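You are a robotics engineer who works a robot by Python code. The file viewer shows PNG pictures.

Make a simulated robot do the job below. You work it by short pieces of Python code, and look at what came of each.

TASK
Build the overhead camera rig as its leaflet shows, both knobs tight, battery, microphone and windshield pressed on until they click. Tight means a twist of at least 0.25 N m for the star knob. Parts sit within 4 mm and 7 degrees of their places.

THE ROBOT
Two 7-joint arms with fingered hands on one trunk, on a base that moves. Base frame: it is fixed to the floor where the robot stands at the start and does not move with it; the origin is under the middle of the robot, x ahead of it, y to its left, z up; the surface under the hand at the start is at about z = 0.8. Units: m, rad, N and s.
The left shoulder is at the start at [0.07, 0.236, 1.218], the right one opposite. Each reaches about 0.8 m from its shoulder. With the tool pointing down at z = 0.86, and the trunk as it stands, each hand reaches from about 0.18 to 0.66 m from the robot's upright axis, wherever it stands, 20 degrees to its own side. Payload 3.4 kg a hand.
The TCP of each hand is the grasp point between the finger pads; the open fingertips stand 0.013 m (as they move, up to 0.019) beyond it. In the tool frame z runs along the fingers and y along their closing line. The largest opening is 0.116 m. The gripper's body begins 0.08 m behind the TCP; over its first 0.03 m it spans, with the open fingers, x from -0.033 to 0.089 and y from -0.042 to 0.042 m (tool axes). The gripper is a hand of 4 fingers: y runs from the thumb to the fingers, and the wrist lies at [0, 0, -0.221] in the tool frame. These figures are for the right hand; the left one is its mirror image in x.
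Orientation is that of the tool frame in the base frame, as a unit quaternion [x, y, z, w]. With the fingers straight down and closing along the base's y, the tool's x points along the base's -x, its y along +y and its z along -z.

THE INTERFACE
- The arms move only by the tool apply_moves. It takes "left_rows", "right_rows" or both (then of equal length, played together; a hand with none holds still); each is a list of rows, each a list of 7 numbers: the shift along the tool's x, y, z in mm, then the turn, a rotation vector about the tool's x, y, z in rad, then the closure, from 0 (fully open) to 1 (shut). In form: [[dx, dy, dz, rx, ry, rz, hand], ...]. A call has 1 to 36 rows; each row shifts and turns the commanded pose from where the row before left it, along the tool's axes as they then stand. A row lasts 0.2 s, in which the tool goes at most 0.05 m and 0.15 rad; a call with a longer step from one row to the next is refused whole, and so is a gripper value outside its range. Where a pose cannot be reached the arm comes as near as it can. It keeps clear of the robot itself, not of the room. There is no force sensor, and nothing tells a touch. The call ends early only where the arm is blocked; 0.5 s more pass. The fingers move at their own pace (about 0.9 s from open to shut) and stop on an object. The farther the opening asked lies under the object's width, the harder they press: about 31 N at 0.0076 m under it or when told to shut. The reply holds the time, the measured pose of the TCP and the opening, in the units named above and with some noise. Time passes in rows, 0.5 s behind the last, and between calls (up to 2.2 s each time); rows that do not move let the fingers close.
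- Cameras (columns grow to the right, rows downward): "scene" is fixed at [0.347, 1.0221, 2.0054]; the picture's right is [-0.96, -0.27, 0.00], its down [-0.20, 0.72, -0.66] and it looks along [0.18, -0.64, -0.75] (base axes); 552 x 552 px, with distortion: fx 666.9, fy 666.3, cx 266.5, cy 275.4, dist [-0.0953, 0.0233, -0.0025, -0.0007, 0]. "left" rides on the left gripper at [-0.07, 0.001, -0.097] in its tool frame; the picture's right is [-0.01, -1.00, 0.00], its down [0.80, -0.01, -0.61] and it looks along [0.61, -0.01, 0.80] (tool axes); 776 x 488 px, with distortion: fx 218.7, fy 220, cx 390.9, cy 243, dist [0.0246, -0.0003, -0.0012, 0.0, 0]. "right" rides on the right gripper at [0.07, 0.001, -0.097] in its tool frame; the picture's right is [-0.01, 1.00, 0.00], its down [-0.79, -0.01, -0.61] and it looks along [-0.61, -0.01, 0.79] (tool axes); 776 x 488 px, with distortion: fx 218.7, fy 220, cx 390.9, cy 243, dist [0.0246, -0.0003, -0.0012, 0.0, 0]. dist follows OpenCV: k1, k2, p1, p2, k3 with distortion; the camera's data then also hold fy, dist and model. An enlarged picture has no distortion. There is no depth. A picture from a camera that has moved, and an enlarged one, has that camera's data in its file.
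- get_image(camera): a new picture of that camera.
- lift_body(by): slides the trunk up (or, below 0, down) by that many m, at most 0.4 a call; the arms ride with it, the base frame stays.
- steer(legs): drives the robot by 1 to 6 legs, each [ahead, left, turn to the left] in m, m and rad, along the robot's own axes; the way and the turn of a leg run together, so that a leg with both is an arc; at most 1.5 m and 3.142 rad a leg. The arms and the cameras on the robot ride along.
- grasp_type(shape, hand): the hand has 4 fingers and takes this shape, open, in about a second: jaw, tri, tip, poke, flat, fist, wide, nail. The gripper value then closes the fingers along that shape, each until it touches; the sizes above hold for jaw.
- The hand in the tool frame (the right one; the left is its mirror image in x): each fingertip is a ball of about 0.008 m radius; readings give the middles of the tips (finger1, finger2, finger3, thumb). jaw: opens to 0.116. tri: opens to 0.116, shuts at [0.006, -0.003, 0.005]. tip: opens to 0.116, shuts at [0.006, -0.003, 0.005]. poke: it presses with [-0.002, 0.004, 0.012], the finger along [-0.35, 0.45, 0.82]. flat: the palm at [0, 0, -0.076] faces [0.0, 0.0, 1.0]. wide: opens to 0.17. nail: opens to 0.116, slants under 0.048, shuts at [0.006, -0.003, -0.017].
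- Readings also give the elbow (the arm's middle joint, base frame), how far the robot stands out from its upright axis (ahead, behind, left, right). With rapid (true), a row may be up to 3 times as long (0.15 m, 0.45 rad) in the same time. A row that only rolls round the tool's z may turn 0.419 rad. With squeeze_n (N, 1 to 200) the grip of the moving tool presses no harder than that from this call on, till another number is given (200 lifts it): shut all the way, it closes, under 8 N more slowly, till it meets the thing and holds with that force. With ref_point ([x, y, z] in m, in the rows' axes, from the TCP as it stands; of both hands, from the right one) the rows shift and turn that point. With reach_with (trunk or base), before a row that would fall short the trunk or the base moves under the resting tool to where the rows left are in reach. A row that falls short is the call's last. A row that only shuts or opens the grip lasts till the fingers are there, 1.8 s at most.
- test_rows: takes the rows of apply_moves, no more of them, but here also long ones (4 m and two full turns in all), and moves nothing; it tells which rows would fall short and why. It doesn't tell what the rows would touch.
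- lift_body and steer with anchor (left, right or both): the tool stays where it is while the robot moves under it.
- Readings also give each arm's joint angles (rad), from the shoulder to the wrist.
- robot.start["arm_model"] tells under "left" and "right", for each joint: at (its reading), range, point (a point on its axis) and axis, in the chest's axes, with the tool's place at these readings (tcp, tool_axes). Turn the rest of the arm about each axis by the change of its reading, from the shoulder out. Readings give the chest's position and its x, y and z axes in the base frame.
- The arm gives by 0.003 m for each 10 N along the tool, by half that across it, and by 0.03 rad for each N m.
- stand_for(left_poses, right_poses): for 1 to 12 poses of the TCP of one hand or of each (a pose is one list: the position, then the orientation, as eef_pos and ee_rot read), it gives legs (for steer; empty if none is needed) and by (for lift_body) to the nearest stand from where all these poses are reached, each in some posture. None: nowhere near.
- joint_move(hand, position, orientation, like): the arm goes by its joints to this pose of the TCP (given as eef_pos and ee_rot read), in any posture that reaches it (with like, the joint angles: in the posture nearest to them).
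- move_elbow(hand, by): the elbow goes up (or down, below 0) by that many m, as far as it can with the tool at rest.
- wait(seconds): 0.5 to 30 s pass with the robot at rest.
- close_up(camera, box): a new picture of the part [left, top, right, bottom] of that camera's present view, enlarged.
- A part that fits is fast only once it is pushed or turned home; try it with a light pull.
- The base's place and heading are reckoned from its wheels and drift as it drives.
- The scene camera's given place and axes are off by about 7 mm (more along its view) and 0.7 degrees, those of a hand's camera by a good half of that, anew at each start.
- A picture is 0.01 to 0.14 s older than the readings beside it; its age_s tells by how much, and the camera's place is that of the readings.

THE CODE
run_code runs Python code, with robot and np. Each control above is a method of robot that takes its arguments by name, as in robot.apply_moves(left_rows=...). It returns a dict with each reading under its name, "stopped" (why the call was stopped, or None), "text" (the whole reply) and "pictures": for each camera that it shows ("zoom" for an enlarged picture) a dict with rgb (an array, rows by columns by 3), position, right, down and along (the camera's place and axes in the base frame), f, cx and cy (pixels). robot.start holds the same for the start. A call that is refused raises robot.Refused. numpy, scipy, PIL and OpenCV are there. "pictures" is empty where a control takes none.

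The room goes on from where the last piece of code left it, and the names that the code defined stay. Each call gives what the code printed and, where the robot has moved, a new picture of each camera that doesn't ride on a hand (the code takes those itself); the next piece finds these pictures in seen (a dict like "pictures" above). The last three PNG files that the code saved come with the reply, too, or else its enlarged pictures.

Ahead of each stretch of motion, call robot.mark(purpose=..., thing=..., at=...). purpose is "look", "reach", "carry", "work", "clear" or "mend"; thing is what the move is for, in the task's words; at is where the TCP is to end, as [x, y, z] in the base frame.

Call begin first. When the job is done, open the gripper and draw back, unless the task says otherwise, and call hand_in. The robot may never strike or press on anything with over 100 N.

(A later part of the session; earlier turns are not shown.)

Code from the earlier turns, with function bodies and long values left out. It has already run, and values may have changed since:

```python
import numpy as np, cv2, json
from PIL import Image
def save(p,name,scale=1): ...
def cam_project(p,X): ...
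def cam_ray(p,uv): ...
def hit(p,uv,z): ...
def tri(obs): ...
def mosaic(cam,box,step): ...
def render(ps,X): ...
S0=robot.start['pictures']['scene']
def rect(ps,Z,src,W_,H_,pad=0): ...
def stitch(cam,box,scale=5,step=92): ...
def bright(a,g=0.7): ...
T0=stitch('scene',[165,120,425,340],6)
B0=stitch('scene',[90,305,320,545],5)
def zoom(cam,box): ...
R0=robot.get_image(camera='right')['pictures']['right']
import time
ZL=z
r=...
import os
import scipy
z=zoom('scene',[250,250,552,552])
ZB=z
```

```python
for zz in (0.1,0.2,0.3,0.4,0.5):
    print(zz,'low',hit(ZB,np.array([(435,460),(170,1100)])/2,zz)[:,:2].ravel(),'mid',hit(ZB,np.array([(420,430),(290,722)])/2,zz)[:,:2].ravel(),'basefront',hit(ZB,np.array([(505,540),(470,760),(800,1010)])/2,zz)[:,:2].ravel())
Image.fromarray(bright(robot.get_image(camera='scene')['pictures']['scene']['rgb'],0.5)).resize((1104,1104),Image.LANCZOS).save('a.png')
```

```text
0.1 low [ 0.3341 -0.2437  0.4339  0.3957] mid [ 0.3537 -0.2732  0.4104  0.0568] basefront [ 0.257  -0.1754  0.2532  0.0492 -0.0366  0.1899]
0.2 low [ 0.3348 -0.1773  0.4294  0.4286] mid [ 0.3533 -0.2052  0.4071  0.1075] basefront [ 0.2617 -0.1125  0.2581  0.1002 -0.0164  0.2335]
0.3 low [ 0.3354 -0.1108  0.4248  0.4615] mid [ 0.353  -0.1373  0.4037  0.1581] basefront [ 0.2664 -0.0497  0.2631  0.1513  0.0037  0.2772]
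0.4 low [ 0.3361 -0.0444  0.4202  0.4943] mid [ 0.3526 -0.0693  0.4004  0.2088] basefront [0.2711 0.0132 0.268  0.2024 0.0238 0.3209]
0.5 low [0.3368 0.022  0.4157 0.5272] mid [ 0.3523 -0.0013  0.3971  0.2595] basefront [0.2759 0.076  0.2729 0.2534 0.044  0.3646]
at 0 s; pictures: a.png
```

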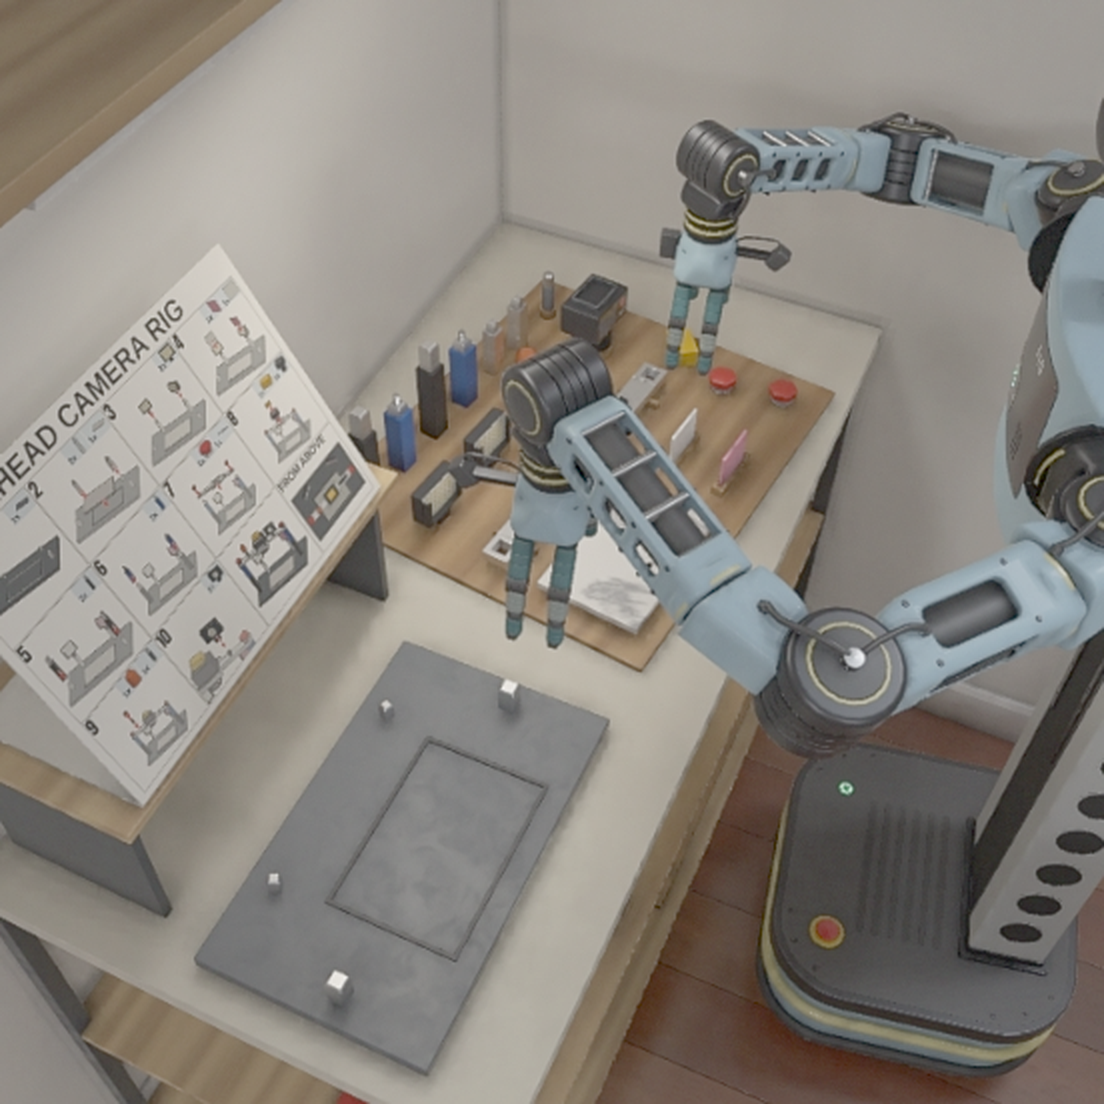

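```python
from scipy.spatial.transform import Rotation as Rot, Slerp
from scipy.optimize import least_squares
AM=robot.start['arm_model']
def rv(v): return Rot.from_rotvec(v).as_matrix()
def Rz(a): return rv([0,0,a])
def rod(a,t):
    K=np.array([[0,-a[2],a[1]],[a[2],0,-a[0]],[-a[1],a[0],0]]);return np.eye(3)+np.sin(t)*K+(1-np.cos(t))*K@K
def fk(q,hand='right',full=False):
    m=AM[hand];R=np.eye(3);t=np.zeros(3);pts=[];axs=[]
    for i in range(7):
        a=np.array(m['axis'][i]);a=a/np.linalg.norm(a);p=np.array(m['point'][i])
        pts.append(R@p+t);axs.append(R@a)
        Ri=rod(a,q[i]-m['at'][i]);t=t+R@(p-Ri@p);R=R@Ri
    P=R@np.array(m['tcp'])+t;Rt=R@np.array(m['tool_axes']).T
    return (P,Rt,np.array(pts),np.array(axs)) if full else (P,Rt)
def ik(P,R,q0,hand='right',it=80):
    lo,hi=np.array(AM[hand]['range']).T;q=np.array(q0,float)
    for k in range(it):
        p,r,pts,axs=fk(q,hand,True)
        e=np.r_[P-p,0.3*Rot.from_matrix(R@r.T).as_rotvec()]
        if np.linalg.norm(e)<2e-4:break
        J=np.r_[np.cross(axs,p-pts).T,0.3*axs.T]
        act=np.ones(7)
        for _ in range(2):
            Ja=J*act;dq=Ja.T@np.linalg.solve(Ja@Ja.T+2e-4*np.eye(6),e)
            act=act*~(((q<=lo+0.031)&(dq<0))|((q>=hi-0.031)&(dq>0)))
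        dq*=min(1,0.3/max(np.abs(dq).max(),1e-9));q=np.clip(q+dq,lo+0.03,hi-0.03)
    return q,np.linalg.norm(e)
q=np.array(AM['right']['at'])
for j4 in (0.035,0.3,0.5,0.7):
    qq=q.copy();qq[3]=j4;pts=fk(qq,full=True)[2];print(j4,np.linalg.norm(pts[5]-pts[1]))
def Rdown(az,tilt=0,roll=0):
    # az: base-frame azimuth in which the hand camera looks (tool -x); tilt>0 leans the fingers toward az
    R0=np.array([[-1,0,0],[0,1,0],[0,0,-1.]])
    return Rz(az)@rv([0,-tilt,0])@rv([roll,0,0])@R0
TH=np.radians(-8.5)
def uv2xy(u,v): return (Rz(TH)@np.array([u,v,0]))[:2]
def to_chest(P,R,base,zc=1.218):
    Rb=Rz(base[2]);return Rb.T@(np.array(P)-np.array([base[0],base[1],zc]))-np.array([0.003,0,0]),Rb.T@R
for vb in (0.15,0.05,-0.1):
  base=np.r_[uv2xy(0.075,vb),TH+np.pi/2]
  print('vb',vb,base)
  for n,(u,v,z,az,tl) in dict(post1=(0.806,-0.244,0.87,-7.5,0),post1t=(0.806,-0.244,0.87,-7.5,30),post2=(0.813,-0.182,0.87,-7.5,0),post2t=(0.813,-0.182,0.87,-7.5,30),black2=(0.852,0.1,0.91,-7.5,0),blue1=(0.823,-0.11,0.89,-7.5,0),lightL=(0.67,0.611,0.9,27,0),lightLt=(0.67,0.611,0.9,27,30),lightR=(0.668,0.386,0.9,-27,0),upL=(0.563,0.677,1.06,0,0),knob=(0.41,-0.27,0.83,0,0),tile=(0.47,0.07,0.82,-7.5,0),gel=(0.43,-0.11,0.85,82.5,0)).items():
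    P,R=to_chest(np.r_[uv2xy(u,v),z],Rdown(TH+np.radians(az),np.radians(tl)),base)
    qq,e=ik(P,R,[1.3,1.9,-1.3,1.0,-1.6,1.6,2.0])
    print('  ',n,np.round(qq,2),round(e,4))
```

```text
0.035 0.5778790076739775
0.3 0.5790660527881185
0.5 0.5732526509240475
0.7 0.5617274985613885
vb 0.15 [0.0963 0.1373 1.4224]
   post1 [ 1.79  2.38 -2.09  0.06 -1.14  1.31  0.99] 0.1018
   post1t [ 1.68  2.54 -2.51  0.4  -0.32  0.74  0.74] 0.0386
   post2 [ 1.81  2.3  -2.24  0.06 -1.04  1.32  1.07] 0.071
   post2t [ 1.65  2.52 -2.52  0.52 -0.38  0.67  0.85] 0.0002
   black2 [ 1.6   2.14 -1.98  0.72 -1.29  1.31  1.81] 0.0
   blue1 [ 1.8   2.18 -2.5   0.06 -0.82  1.36  1.17] 0.0374
   lightL [ 1.3   1.23 -1.53  0.95 -1.52  1.35  2.38] 0.0
   lightLt [ 0.53  1.42 -0.81  1.58 -2.24  1.17  2.97] 0.0001
   lightR [-0.11  2.23 -1.01  1.79 -0.65  0.57  2.96] 0.0001
   upL [ 1.23  0.86 -0.6   0.95 -2.19  1.98  2.97] 0.0144
   knob [ 0.56  2.54 -2.54  2.01 -0.88  0.38  1.66] 0.2484
   tile [ 0.8   2.54 -2.54  2.29 -2.01  0.13  2.97] 0.0226
   gel [ 0.48  2.54 -2.54  2.22 -0.36  0.16 -0.26] 0.1239
vb 0.05 [0.0816 0.0384 1.4224]
   post1 [ 1.83  2.26 -2.35  0.07 -0.98  1.33  1.11] 0.0455
   post1t [ 1.4   2.54 -2.54  0.92 -0.21  0.44  0.9 ] 0.0069
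   post2 [ 1.89  2.16 -2.54  0.06 -0.84  1.33  1.19] 0.0204
   post2t [ 1.28  2.54 -2.45  1.19 -0.54  0.29  1.28] 0.0001
   black2 [ 1.51  2.03 -1.94  0.87 -1.27  1.27  2.06] 0.0001
   blue1 [ 1.71  2.28 -2.03  0.55 -1.33  1.31  1.54] 0.0002
   lightL [ 1.36  0.65 -1.36  0.06 -1.67  1.39  2.07] 0.0341
   lightLt [ 1.25  1.07 -1.51  1.06 -2.11  1.1   2.84] 0.0001
   lightR [-0.57  2.26 -0.58  1.53 -0.42  0.67  2.96] 0.0001
   upL [ 1.55  0.63 -1.02  0.47 -2.09  1.74  2.91] 0.03
   knob [ 0.51  2.54 -2.54  2.17 -0.81  0.23  1.62] 0.1792
   tile [ 0.96  2.54 -2.34  2.36 -1.88  0.43  2.97] 0.0413
   gel [ 0.    1.69 -2.54  2.27 -1.25 -1.03  0.95] 0.0
vb -0.1 [ 0.0594 -0.11    1.4224]
   post1 [ 1.67  2.38 -2.05  0.81 -1.33  1.23  1.68] 0.0002
   post1t [ 1.15  2.51 -2.32  1.51 -1.53  0.21  2.37] 0.0001
   post2 [ 1.61  2.33 -2.05  0.95 -1.33  1.19  1.86] 0.0
   post2t [ 1.26  2.53 -2.18  1.6  -1.93  0.43  2.7 ] 0.0001
   black2 [ 1.35  1.65 -1.86  0.68 -1.16  1.27  2.24] 0.0001
   blue1 [ 1.53  2.23 -1.98  1.05 -1.32  1.21  2.04] 0.0001
   lightL [ 1.34  0.68 -1.26  0.36 -1.87  1.38  2.32] 0.1469
   lightLt [ 1.32  0.6  -1.68  0.36 -1.89  0.96  2.63] 0.0816
   lightR [ 1.35  0.73 -1.74  0.06 -1.27  1.42  2.93] 0.0175
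   upL [ 1.65  0.38 -1.07  0.11 -2.23  1.56  2.82] 0.1579
   knob [-0.02  1.49 -2.54  2.22 -1.13 -1.17  2.37] 0.0
   tile [ 1.86  2.54 -2.36  2.23 -2.01  1.25  2.97] 0.073
   gel [ 0.83  2.54 -2.5   2.48 -2.63  0.31  2.06] 0.0331
at 0 s; pictures: none, as the robot has not moved
```

```python
def stand(psi,vs,gap=0.025):
    ps=np.radians(psi);ext=0.16*np.cos(ps)+0.15*abs(np.sin(ps))+0.10
    ub=0.353-gap-ext
    vb=vs-(0.07*np.sin(ps)-0.236*np.cos(ps))
    return np.r_[uv2xy(ub,vb),TH+ps]
seeds=[[1.3,1.2,-1.3,1.2,-1.7,1.7,2.0],[1.3,1.9,-1.5,1.2,-1.6,1.6,1.0],[0.7,0.8,-0.7,1.6,-2.0,1.6,0.0]]
def feas(u,v,z,az,tl,base,zc=1.218):
    P,R=to_chest(np.r_[uv2xy(u,v),z],Rdown(TH+np.radians(az),np.radians(tl)),base,zc)
    for s in seeds:
        qq,e=ik(P,R,s,it=40)
        if e<5e-4 and 0.4<qq[3]<2.45 and qq[1]<2.5 and abs(qq[6])<2.93 and abs(qq[2])<2.45: return True
    return False
poses=dict(post1=(0.806,-0.244,0.865,-7.5,25),post2=(0.813,-0.182,0.865,-7.5,25),lightL=(0.67,0.611,0.89,27,25),lightR=(0.668,0.386,0.89,-27,25),
 tile=(0.47,0.07,0.82,82.5,0),frame=(0.548,0.498,0.83,90,0),led2=(0.752,0.093,0.86,82.5,0),led1=(0.74,-0.02,0.86,82.5,0),lampL=(0.67,0.611,0.95,117,0),lampR=(0.668,0.386,0.95,63,0),
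 gel=(0.43,-0.11,0.85,82.5,0),black2=(0.852,0.1,0.91,-7.5,25),black1=(0.832,-0.04,0.91,-7.5,25),blue1=(0.823,-0.11,0.89,-7.5,25),upL=(0.563,0.677,1.04,0,25),upR=(0.56,0.31,1.04,0,25),
 bar=(0.6,-0.02,0.83,82.5,0),barP=(0.56,0.498,1.08,90,0),knob=(0.41,-0.27,0.83,0,0),knobL=(0.563,0.677,1.09,90,0),cam=(0.70,-0.287,0.89,82.5,0),mic=(0.794,-0.324,0.86,-20,25))
t0=time.time()
vs_=np.arange(-0.25,0.5,0.05)
print(' '*8,' '.join('%3d'%round(v*100) for v in vs_))
for psi in (45,65):
    print('psi',psi,stand(psi,0.0))
    for n,p in poses.items():
        print('%8s'%n,' '.join('  #' if feas(*p,stand(psi,v)) else '  .' for v in vs_))
print(time.time()-t0)
```

```text
-25 -20 -15 -10  -5   0   5  10  15  20  25  30  35  40  45
psi 45 [0.0261 0.1148 0.637 ]
   post1   #   #   #   #   #   #   .   .   .   .   .   .   .   .   .
   post2   #   #   #   #   #   #   #   .   .   .   .   .   .   .   .
  lightL   .   .   .   .   .   .   .   .   #   #   #   #   #   #   #
  lightR   .   .   .   .   .   .   #   #   #   #   #   #   .   .   .
    tile   #   #   #   #   #   #   #   #   #   #   #   #   #   #   #
   frame   .   .   .   .   .   .   .   #   #   #   #   #   #   #   #
    led2   .   .   .   .   #   #   #   #   #   #   #   .   .   .   .
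    led1   .   #   #   #   #   #   #   #   #   #   .   .   .   .   .
   lampL   .   .   .   .   .   .   .   .   .   .   #   #   #   #   #
   lampR   .   .   .   .   .   .   #   #   #   #   #   #   #   #   #
     gel   #   #   #   #   #   #   #   #   #   #   #   #   #   #   .
  black2   .   .   .   .   #   #   #   #   #   #   #   #   .   .   .
  black1   #   #   #   #   #   #   #   #   #   #   .   .   .   .   .
   blue1   #   #   #   #   #   #   #   #   #   .   .   .   .   .   .
     upL   .   .   .   .   .   .   .   .   .   #   #   .   .   .   .
     upR   .   #   #   .   .   .   .   .   .   .   .   .   .   #   .
     bar   #   #   #   #   #   #   #   #   #   #   #   #   #   .   .
    barP   .   .   .   .   .   .   #   #   #   #   #   #   #   #   #
    knob   .   #   #   #   #   #   #   #   #   #   #   .   .   .   .
   knobL   .   .   .   .   .   .   .   .   .   .   #   #   #   #   #
     cam   #   #   #   #   #   #   .   .   .   .   .   .   .   .   .
     mic   #   #   #   #   #   .   .   .   .   .   .   .   .   .   .
psi 65 [0.0295 0.0323 0.9861]
   post1   #   #   #   #   #   #   #   #   .   .   .   .   .   .   .
   post2   #   #   #   #   #   #   #   #   #   .   .   .   .   .   .
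  lightL   .   .   .   .   .   .   .   .   #   #   #   #   #   #   #
  lightR   .   .   .   .   .   #   #   #   #   #   #   #   #   #   #
    tile   #   #   #   #   #   #   #   #   #   #   #   #   #   #   #
   frame   .   .   .   .   .   .   #   #   #   #   #   #   #   #   #
    led2   .   .   #   #   #   #   #   #   #   #   #   #   #   .   .
    led1   #   #   #   #   #   #   #   #   #   #   #   .   .   .   .
   lampL   .   .   .   .   .   .   .   .   .   .   #   #   #   #   #
   lampR   .   .   .   .   .   #   #   #   #   #   #   #   #   #   #
     gel   #   .   .   .   .   .   #   #   #   #   .   .   .   .   .
  black2   .   .   #   #   #   #   #   #   #   #   #   #   #   .   .
  black1   #   #   #   #   #   #   #   #   #   #   #   .   .   .   .
   blue1   #   #   #   #   #   #   #   #   #   #   .   .   .   .   .
     upL   .   .   .   .   .   .   .   .   .   .   .   .   #   #   #
     upR   .   .   .   .   #   #   #   #   .   .   .   .   .   .   .
     bar   #   #   #   #   #   #   #   #   #   #   #   #   #   #   .
    barP   .   .   .   .   .   .   #   #   #   #   #   #   #   #   #
    knob   .   .   .   #   #   .   .   .   .   .   .   .   .   .   .
   knobL   .   .   .   .   .   .   .   .   .   #   #   #   #   #   #
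     cam   #   #   #   #   #   #   #   .   .   .   .   .   .   .   .
     mic   #   #   #   #   #   #   .   .   .   .   .   .   .   .   .
57.63493084907532
at 0 s; pictures: none, as the robot has not moved
```

```python
def shot(cam,box=None,scale=None,tag=None):
    """sharp virtual pinhole picture stitched from close-ups; box in undistorted pinhole px"""
    P=robot.get_image(camera=cam)['pictures'][cam];H,W=P['rgb'].shape[:2]
    if box is None: box=[0,0,W,H]
    if scale is None: scale=3
    box=[int(max(0,box[0])),int(max(0,box[1])),int(min(W,box[2])),int(min(H,box[3]))]
    tw,th=int(W/scale),int(H/scale)
    cs=np.array([[box[0],box[1]],[box[2],box[1]],[box[0],box[3]],[box[2],box[3]],[(box[0]+box[2])/2,box[1]],[(box[0]+box[2])/2,box[3]],[box[0],(box[1]+box[3])/2],[box[2],(box[1]+box[3])/2]],float)
    D=(cs[:,:1]-P['cx'])/P['f']*P['right']+(cs[:,1:]-P['cy'])/P['f']*P['down']+P['along']
    d=cam_project(P,P['position']+D);b=[max(0,d[:,0].min()),max(0,d[:,1].min()),min(W,d[:,0].max()),min(H,d[:,1].max())]
    nx=max(1,int(np.ceil((b[2]-b[0]-6)/(tw-6))));ny=max(1,int(np.ceil((b[3]-b[1]-6)/(th-6))))
    xs=np.linspace(b[0],b[2]-tw,nx) if nx>1 else [(b[0]+b[2]-tw)/2]
    ys=np.linspace(b[1],b[3]-th,ny) if ny>1 else [(b[1]+b[3]-th)/2]
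    w=int((box[2]-box[0])*scale);h=int((box[3]-box[1])*scale)
    V=dict(position=np.array(P['position']),right=np.array(P['right']),down=np.array(P['down']),along=np.array(P['along']),f=P['f']*scale,cx=(P['cx']-box[0])*scale,cy=(P['cy']-box[1])*scale,cam=cam)
    out=np.zeros((h,w,3),np.float32);Wt=np.zeros((h,w),np.float32)
    for y in ys:
        for x in xs:
            x0=int(np.clip(round(x),0,W-tw));y0=int(np.clip(round(y),0,H-th))
            z=zoom(cam,[x0,y0,x0+tw,y0+th]);k=V['f']/z['f']
            M=np.array([[k,0,V['cx']-k*(z['cx']-0.5)],[0,k,V['cy']-k*(z['cy']-0.5)]])
            hh,ww=z['rgb'].shape[:2];m=np.minimum(np.minimum.outer(np.minimum(np.arange(hh),hh-1-np.arange(hh)),np.minimum(np.arange(ww),ww-1-np.arange(ww))),20).astype(np.float32)
            m=cv2.warpAffine(m,M,(w,h));out+=cv2.warpAffine(z['rgb'],M,(w,h),flags=cv2.INTER_CUBIC).astype(np.float32)*m[...,None];Wt+=m
    V['rgb']=np.clip(out/np.maximum(Wt,1e-6)[...,None],0,255).astype(np.uint8);V['valid']=Wt>0.5
    V['stand']=STAND;V['rd']=LAST
    if tag: SH[tag]=V
    return V
SH={};STAND=0;LAST=robot.start
t0=time.time()
shot('right',None,3,'r0');print(time.time()-t0)
shot('left',None,3,'l0');print(time.time()-t0)
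shot('scene',[160,105,450,345],5,'sT0');shot('scene',[85,305,340,552],5,'sB0');print(time.time()-t0)
Image.fromarray(bright(SH['r0']['rgb'][:1250,500:2328])).save('a.png')
```

```text
23.299733638763428
46.035648584365845
64.53776264190674
at 0 s; pictures: a.png
```

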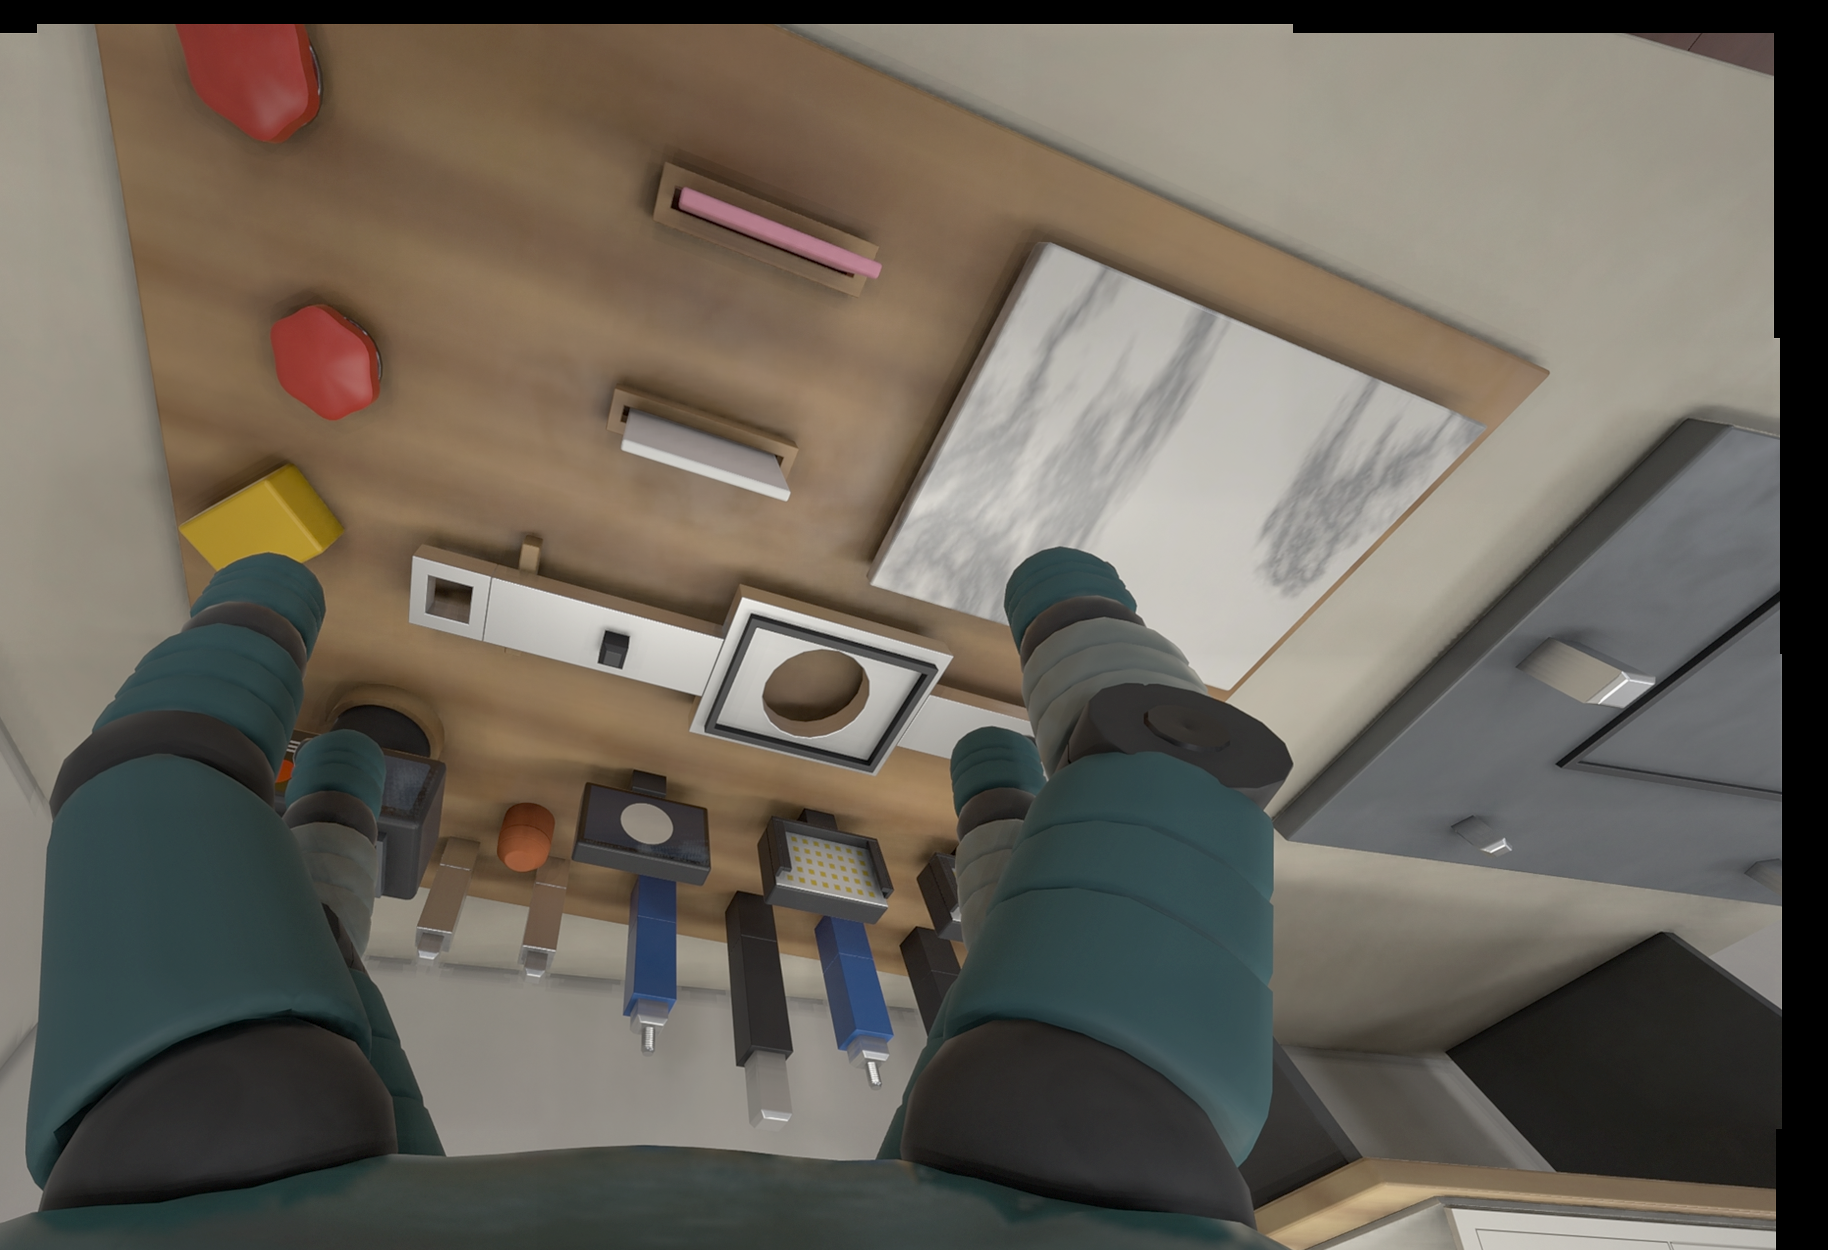

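```python
Image.fromarray(bright(SH['l0']['rgb'][:850,100:2328])).save('a.png')
def crop(V,c,r=100,k=3):
    x,y=int(c[0]),int(c[1]);a=cv2.copyMakeBorder(V['rgb'],r,r,r,r,cv2.BORDER_CONSTANT)[y:y+2*r,x:x+2*r]
    return cv2.resize(bright(a),None,fx=k,fy=k,interpolation=cv2.INTER_CUBIC)
def tips(rd,hand):
    R=Rot.from_quat(rd[hand+'_ee_rot']).as_matrix();return np.array(rd[hand+'_eef_pos'])+np.array(rd[hand+'_fingertips'])@R.T
for h in ('left','right'): print(cam_project(SH['sT0'],tips(LAST,h)))
print(cam_project(SH['r0'],tips(LAST,'right'))-[500,0]);print(cam_project(SH['l0'],tips(LAST,'left'))-[100,0])
Image.fromarray(np.hstack([crop(SH['sT0'],(530,1050)),crop(SH['sT0'],(920,370))])).save('b.png')
```

```text
[[ 550.2363 1071.1087]
 [ 656.5781 1095.7449]
 [ 744.135   823.6727]
 [ 644.4033  803.0723]]
[[1032.4236  421.1551]
 [ 949.1942  407.023 ]
 [1001.7592  230.2448]
 [1080.0111  243.1195]]
[[1059.3906  601.3235]
 [ 994.7626  769.2666]
 [ 351.8659  775.9178]
 [ 285.6936  612.6958]]
[[ 678.7395  604.9306]
 [ 746.6382  776.9491]
 [1398.9213  780.1585]
 [1470.0273  608.8834]]
at 0 s; pictures: b.png
```

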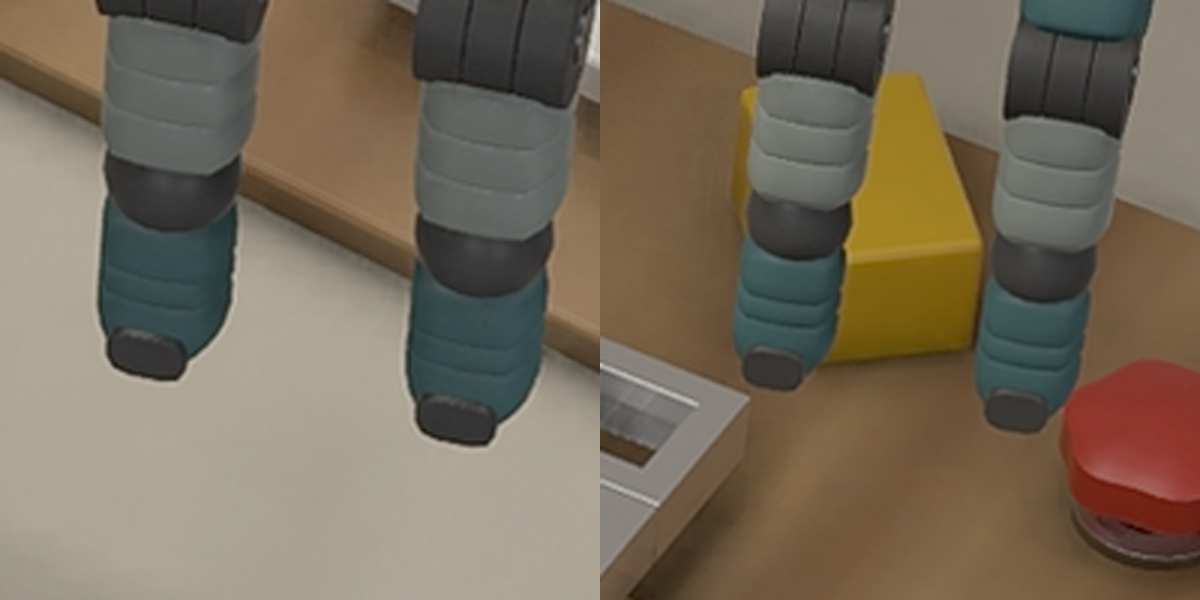

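View /workdir/runs/start0/a.png

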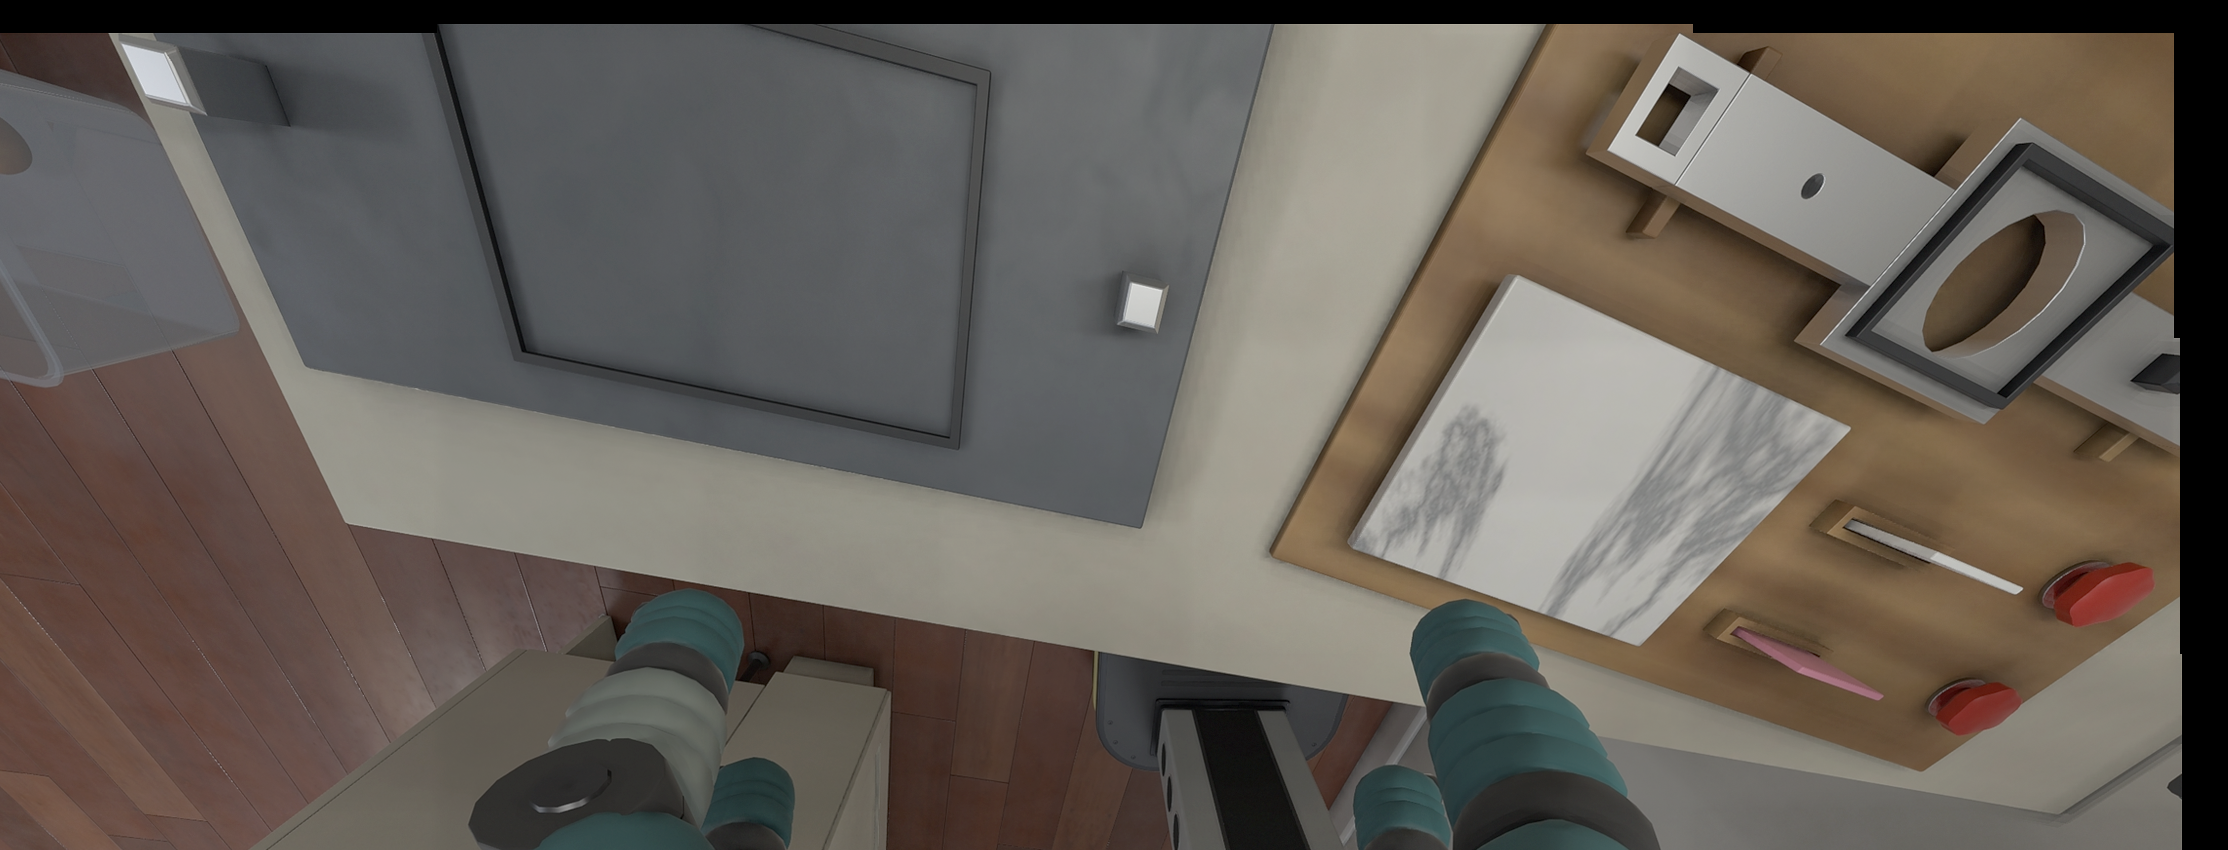

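```python
for V,c in ((T0,'scene'),(B0,'scene')): V['cam']=c;V['stand']=0
SH['T0']=T0;SH['B0']=B0
PAR={}
for c in ('scene','left','right'):
    for i in range(6): PAR[f'{c}.{i}']=0.
def campose(V,P=None,tag=None):
    P=P or PAR;c=V['cam'];R=np.stack([V['right'],V['down'],V['along']],1)
    if 'Rn' not in V:
        u,s,vt=np.linalg.svd(R);V['Rn']=u@vt
    R=V['Rn'];p=np.array(V['position'])
    d=[P[f'{c}.{i}'] for i in range(6)]
    p=p+R@d[3:];R=R@rv(d[:3])
    if c!='scene':
        if tag and f'n{tag}.0' in P:
            d=[P[f'n{tag}.{i}'] for i in range(6)];p=p+d[3:];R=rv(d[:3])@R
        s=V['stand']
        if s: 
            Rs,ts=standT(s,P);p=Rs@p+ts;R=Rs@R
    return R,p
PIV=np.array([0.6,0.2,0])
def standT(s,P=None):
    P=P or PAR
    if not s: return np.eye(3),np.zeros(3)
    Rs=Rz(P[f's{s}.th']);return Rs,PIV-Rs@PIV+np.array([P[f's{s}.x'],P[f's{s}.y'],0])
def proj(tag,X,P=None):
    V=SH[tag];R,p=campose(V,P,tag);Y=(np.atleast_2d(X)-p)@R
    return np.stack([V['f']*Y[:,0]/Y[:,2]+V['cx'],V['f']*Y[:,1]/Y[:,2]+V['cy']],-1)
def ray(tag,uv):
    V=SH[tag];R,p=campose(V,None,tag);uv=np.atleast_2d(np.array(uv,float))
    D=np.c_[(uv[:,0]-V['cx'])/V['f'],(uv[:,1]-V['cy'])/V['f'],np.ones(len(uv))]@R.T
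    return p,D/np.linalg.norm(D,axis=1,keepdims=True)
def hitz(tag,uv,z):
    o,D=ray(tag,uv);return o+D*((z-o[2])/D[:,2])[:,None]
def tri2(*obs):
    A=np.zeros((3,3));b=np.zeros(3)
    for t,uv in obs:
        o,D=ray(t,uv);M=np.eye(3)-np.outer(D[0],D[0]);A+=M;b+=M@o
    return np.linalg.solve(A,b)
r_=lambda x,y:('r0',(x+500,y));l_=lambda x,y:('l0',(x+100,y));b_=lambda x,y:('B0',(x,y));t_=lambda x,y:('T0',(x,y))
OBS=dict(c1=[b_(560,77),r_(1290,838)],c2=[b_(1074,274),r_(1728,424),l_(1141,527)],c3=[b_(613,1177),l_(305,367)],c4=[b_(20,890)],
f1=[b_(617,316),l_(990,71)],f2=[b_(923,440),l_(959,448)],f3=[b_(688,888),l_(515,359)],
pR=[b_(823,190),l_(1143,303),r_(1628,692)],pL=[b_(386,940),l_(155,72)],sR=[b_(514,238),r_(1499,847)],
t1=[t_(935,1293),l_(1273,555),r_(1549,373)],t2=[t_(1520,455),l_(1922,771)],
ti1=[t_(918,1167),l_(1352,543),r_(1486,428)],ti2=[t_(622,1027),l_(1517,276)],ti3=[l_(1641,645),r_(1048,243)],ti4=[l_(1851,428),r_(873,584)],
b1=[t_(1012,391),r_(413,557)],b2=[t_(947,366),r_(410,622)],b3=[t_(458,932),l_(1680,34)],b4=[l_(1821,344),r_(952,657)],b5=[l_(2000,410),r_(741,598)],b6=[l_(2021,119),r_(876,774)],
post1=[t_(561,172),r_(428,955)],post2=[t_(487,245),r_(534,971)],blue1=[t_(394,271),r_(648,1048)],black1=[t_(296,314),r_(774,1116)],blue2=[t_(197,463),r_(876,1084)])
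TL,TR=tips(LAST,'left'),tips(LAST,'right')
FIX=[('sT0',(484.3,1051.7),TL[0],3),('sT0',(588,1072.7),TL[1],3),('sT0',(881.7,380),TR[1],3),('sT0',(962.7,394),TR[0],3),
 ('r0',(1563,605),TR[0],8),('r0',(1495,770),TR[1],8),('r0',(840,772),TR[2],8),('r0',(767,610),TR[3],8)]
names=list(OBS);X0=np.array([tri2(*OBS[n]) if len(OBS[n])>1 else hitz(*OBS[n][0],0.82)[0] for n in names])
ck=[f'{c}.{i}' for c in ('scene','left','right') for i in range(6)]
def res(x):
    P=dict(PAR);P.update(zip(ck,x[:18]));X=dict(zip(names,x[18:].reshape(-1,3)));r=[]
    for n in names:
        for t,uv in OBS[n]: r+=list((proj(t,X[n],P)[0]-uv)/1.5)
    for t,uv,Y,s in FIX: r+=list((proj(t,Y,P)[0]-uv)/s)
    for grp in (['c1','c2','c3','c4'],['f1','f2','f3'],['pR','pL'],['t1','t2'],['ti1','ti2','ti3','ti4'],['b1','b2','b3','b4','b5','b6'],['post1','post2'],['blue1','blue2']):
        r+=[(X[g][2]-X[grp[0]][2])/0.0003 for g in grp[1:]]
    r+=list((X['c1']+X['c3']-X['c2']-X['c4'])[:2]/0.0005);r.append((X['c1']-X['c2'])@(X['c3']-X['c2'])/0.0002)
    r+=list(x[:18]/np.r_[[0.012]*3,[0.008]*3,[0.007]*3,[0.004]*3,[0.007]*3,[0.004]*3])
    return np.array(r)
s=least_squares(res,np.r_[np.zeros(18),X0.ravel()],loss='soft_l1',x_scale=0.01)
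print(s.cost,len(s.fun),np.abs(s.fun).max());print(s.x[:18].reshape(3,6))
PAR.update(zip(ck,s.x[:18]));XX=dict(zip(names,s.x[18:].reshape(-1,3)))
for n in names: print(n,XX[n],[np.round(proj(t,XX[n])[0]-uv).tolist() for t,uv in OBS[n]])
for t,uv,Y,s_ in FIX: print(t,proj(t,Y)[0]-uv)
print(proj('l0',TL)-[100,0])
```

```text
21.071882302100995 168 6.335279266364675
[[-0.0062  0.0208  0.0059 -0.      0.0011  0.011 ]
 [ 0.0028  0.004  -0.0054  0.0001 -0.0039 -0.0003]
 [-0.0014 -0.0019 -0.0009  0.0011  0.0003  0.0016]]
c1 [0.7013 0.1828 0.8182] [[0.0, -1.0], [-1.0, 0.0]]
c2 [0.459  0.2256 0.8181] [[-0.0, 1.0], [1.0, 1.0], [0.0, 0.0]]
c3 [0.5317 0.6346 0.8183] [[0.0, 1.0], [1.0, -1.0]]
c4 [0.774  0.5917 0.8183] [[0.0, 0.0]]
f1 [0.6378 0.2985 0.8225] [[-0.0, -0.0], [-0.0, 0.0]]
f2 [0.5002 0.3227 0.8225] [[-0.0, -0.0], [-0.0, 0.0]]
f3 [0.5368 0.529  0.8225] [[-1.0, 0.0], [1.0, 0.0]]
pR [0.566  0.2364 0.854 ] [[-0.0, 1.0], [0.0, 1.0], [-1.0, 0.0]]
pL [0.6287 0.5878 0.854 ] [[1.0, -0.0], [-1.0, -0.0]]
sR [0.687  0.2831 0.839 ] [[-0.0, -0.0], [0.0, -0.0]]
t1 [0.4403 0.1474 0.8093] [[-1.0, -2.0], [-2.0, 0.0], [-0.0, -1.0]]
t2 [ 0.2824 -0.3663  0.8093] [[0.0, 0.0], [0.0, -1.0]]
ti1 [0.4558 0.1111 0.8324] [[-1.0, 1.0], [2.0, 3.0], [-0.0, -0.0]]
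ti2 [0.5773 0.0743 0.8324] [[1.0, -0.0], [-0.0, -1.0]]
ti3 [ 0.3965 -0.0783  0.8324] [[-0.0, 1.0], [-0.0, 0.0]]
ti4 [ 0.519  -0.1152  0.8324] [[0.0, -0.0], [0.0, -1.0]]
b1 [ 0.5035 -0.3174  0.8362] [[0.0, 0.0], [0.0, 0.0]]
b2 [ 0.5345 -0.3264  0.8362] [[-0.0, -1.0], [0.0, -0.0]]
b3 [0.6495 0.0481 0.8362] [[0.0, -0.0], [-0.0, -0.0]]
b4 [ 0.5545 -0.0719  0.8362] [[1.0, -1.0], [1.0, -2.0]]
b5 [ 0.5285 -0.1751  0.8363] [[-2.0, 0.0], [-2.0, 10.0]]
b6 [ 0.6292 -0.0951  0.8362] [[0.0, -0.0], [0.0, -0.0]]
post1 [ 0.7156 -0.3449  0.8902] [[-0.0, 0.0], [-0.0, -0.0]]
post2 [ 0.733  -0.2876  0.8902] [[0.0, 1.0], [-0.0, 1.0]]
blue1 [ 0.7536 -0.2208  0.9247] [[0.0, -0.0], [0.0, 1.0]]
black1 [ 0.7733 -0.1528  0.952 ] [[0.0, 1.0], [-0.0, 1.0]]
blue2 [ 0.7948 -0.0871  0.9248] [[-0.0, -0.0], [0.0, -1.0]]
sT0 [-1.9855 -2.3504]
sT0 [1.7348 0.7073]
sT0 [-2.0684 -0.9521]
sT0 [ 0.4965 -1.0146]
r0 [-2.8609 -7.9097]
r0 [-0.4941 -2.1605]
r0 [3.9518 1.9159]
r0 [ 7.9585 -1.7623]
[[ 676.0577  628.2514]
 [ 742.9023  796.4038]
 [1394.0009  802.7489]
 [1464.9889  636.7022]]
at 0 s; pictures: none, as the robot has not moved
```

```python
ZB['cam']='scene';ZB['stand']=0;SH['ZB']=ZB
print('table',hitz('B0',[(1150,655),(915,1200)],0.803),hitz('l0',[(446,522),(1500,702)],0.803),hitz('T0',[(1560,480)],0.803))
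for zz in (0.12,0.16,0.2):
    print(zz,hitz('ZB',np.array([(503,545),(480,680),(466,780),(475,850),(530,935),(620,975),(870,1040),(960,1020),(1005,955),(640,437),(890,485)])/2,zz)[:,:2].round(3).tolist())
print('shelf',hitz('ZB',np.array([(435,460),(170,1100)])/2,0.2))
def height(tag,uv,xy):
    o,D=ray(tag,uv);D=D[0];t=(np.array(xy[:2])-o[:2])@D[:2]/(D[:2]@D[:2]);return o[2]+t*D[2]
def vert(tag,bot,top,z0=0.8093):
    b=hitz(tag,bot,z0)[0];return b,height(tag,top,b)-z0
print('post2',vert('T0',(499,405),(496,288)),'blue1',vert('T0',(411,502),(405,345)),'black1',vert('T0',(321,598),(310,405)),'blue2',vert('T0',(224,696),(214,543)))
def quad(tag,pts,z):
    Q=hitz(tag,pts,z);e=np.roll(Q,-1,0)-Q
    print(' c',Q.mean(0),'len',np.linalg.norm(e,axis=1).round(4),'ang',np.degrees(np.arctan2(e[:,1],e[:,0])).round(1))
print('black');quad('T0',[(256,381),(310,405),(343,372),(289,350)],0.92)
print('blue');quad('T0',[(158,520),(214,543),(247,505),(192,483)],0.9)
print('post');quad('T0',[(457,270),(496,288),(519,262),(480,245)],0.876)
print('led1',tri2(t_(399,596),r_(886,907)),tri2(t_(494,497),r_(764,897)))
print('cam',tri2(t_(806,240),r_(416,897)))
print('bat',tri2(t_(1104,332),r_(180,528)),tri2(t_(1083,266),r_(180,528)),tri2(t_(1104,332),r_(275,473)))
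print('gel',tri2(t_(1250,572),r_(683,196),l_(1882,697)),tri2(t_(1183,660),r_(880,270)))
print('dif',tri2(t_(1099,509),r_(624,443),l_(2021,590)),tri2(t_(1027,592),r_(789,494)))
print('knobs',tri2(t_(1180,400),r_(322,362),l_(2108,596)),tri2(t_(1363,441),l_(1982,710)))
print('wind',tri2(t_(589,335),r_(521,850)))
print('mon',hitz('r0',[(500+650,775)],0.8093),hitz('r0',[(500+820,812)],0.8093))
print('mic',vert('T0',(653,222),(655,97)))
```

```text
table [[0.3925 0.3822 0.803 ]
 [0.4295 0.6096 0.803 ]] [[0.4493 0.6822 0.803 ]
 [0.3331 0.035  0.803 ]] [[ 0.2634 -0.3622  0.803 ]]
0.12 [[0.216, -0.149], [0.217, -0.01], [0.216, 0.084], [0.2, 0.144], [0.146, 0.203], [0.073, 0.217], [-0.123, 0.217], [-0.192, 0.183], [-0.226, 0.12], [0.106, -0.299], [-0.124, -0.307]]
0.16 [[0.219, -0.124], [0.22, 0.011], [0.218, 0.104], [0.203, 0.162], [0.151, 0.22], [0.078, 0.234], [-0.113, 0.234], [-0.18, 0.2], [-0.214, 0.139], [0.111, -0.271], [-0.114, -0.279]]
0.2 [[0.221, -0.1], [0.223, 0.033], [0.221, 0.124], [0.206, 0.181], [0.155, 0.238], [0.084, 0.251], [-0.103, 0.251], [-0.169, 0.218], [-0.202, 0.158], [0.117, -0.243], [-0.104, -0.25]]
shelf [[ 0.2919 -0.17    0.2   ]
 [ 0.3968  0.43    0.2   ]]
post2 (array([ 0.7257, -0.2779,  0.8093]), np.float64(0.06682428907018678)) blue1 (array([ 0.7453, -0.2069,  0.8093]), np.float64(0.0887663846176755)) black1 (array([ 0.765 , -0.1395,  0.8093]), np.float64(0.1081880724401586)) blue2 (array([ 0.7863, -0.0733,  0.8093]), np.float64(0.08665504406111835))
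black
 c [ 0.7732 -0.152   0.92  ] len [0.0267 0.0238 0.0262 0.0229] ang [ 162.4 -106.7  -15.7   72.1]
blue
 c [ 0.7934 -0.0853  0.9   ] len [0.0266 0.0251 0.0262 0.025 ] ang [ 165.4 -103.1  -14.2   75.9]
post
 c [ 0.7338 -0.291   0.876 ] len [0.0208 0.0201 0.0206 0.0196] ang [ 160.2 -104.   -18.5   75.4]
led1 [ 0.7096 -0.0851  0.8693] [ 0.6924 -0.1555  0.8701]
cam [ 0.599  -0.3011  0.9287]
bat [ 0.487  -0.4229  0.8044] [ 0.4898 -0.4133  0.8339] [ 0.4696 -0.3642  0.8373]
gel [ 0.3843 -0.2009  0.8656] [ 0.4023 -0.1419  0.8662]
dif [ 0.4507 -0.2215  0.8655] [ 0.4692 -0.1629  0.8665]
knobs [ 0.431  -0.3361  0.829 ] [ 0.3502 -0.3331  0.8285]
wind [ 0.6895 -0.2992  0.8381]
mon [[ 0.6531 -0.2202  0.8093]] [[ 0.6849 -0.1138  0.8093]]
mic (array([ 0.6914, -0.4202,  0.8093]), np.float64(0.07149254859864496))
at 0 s; pictures: none, as the robot has not moved
```

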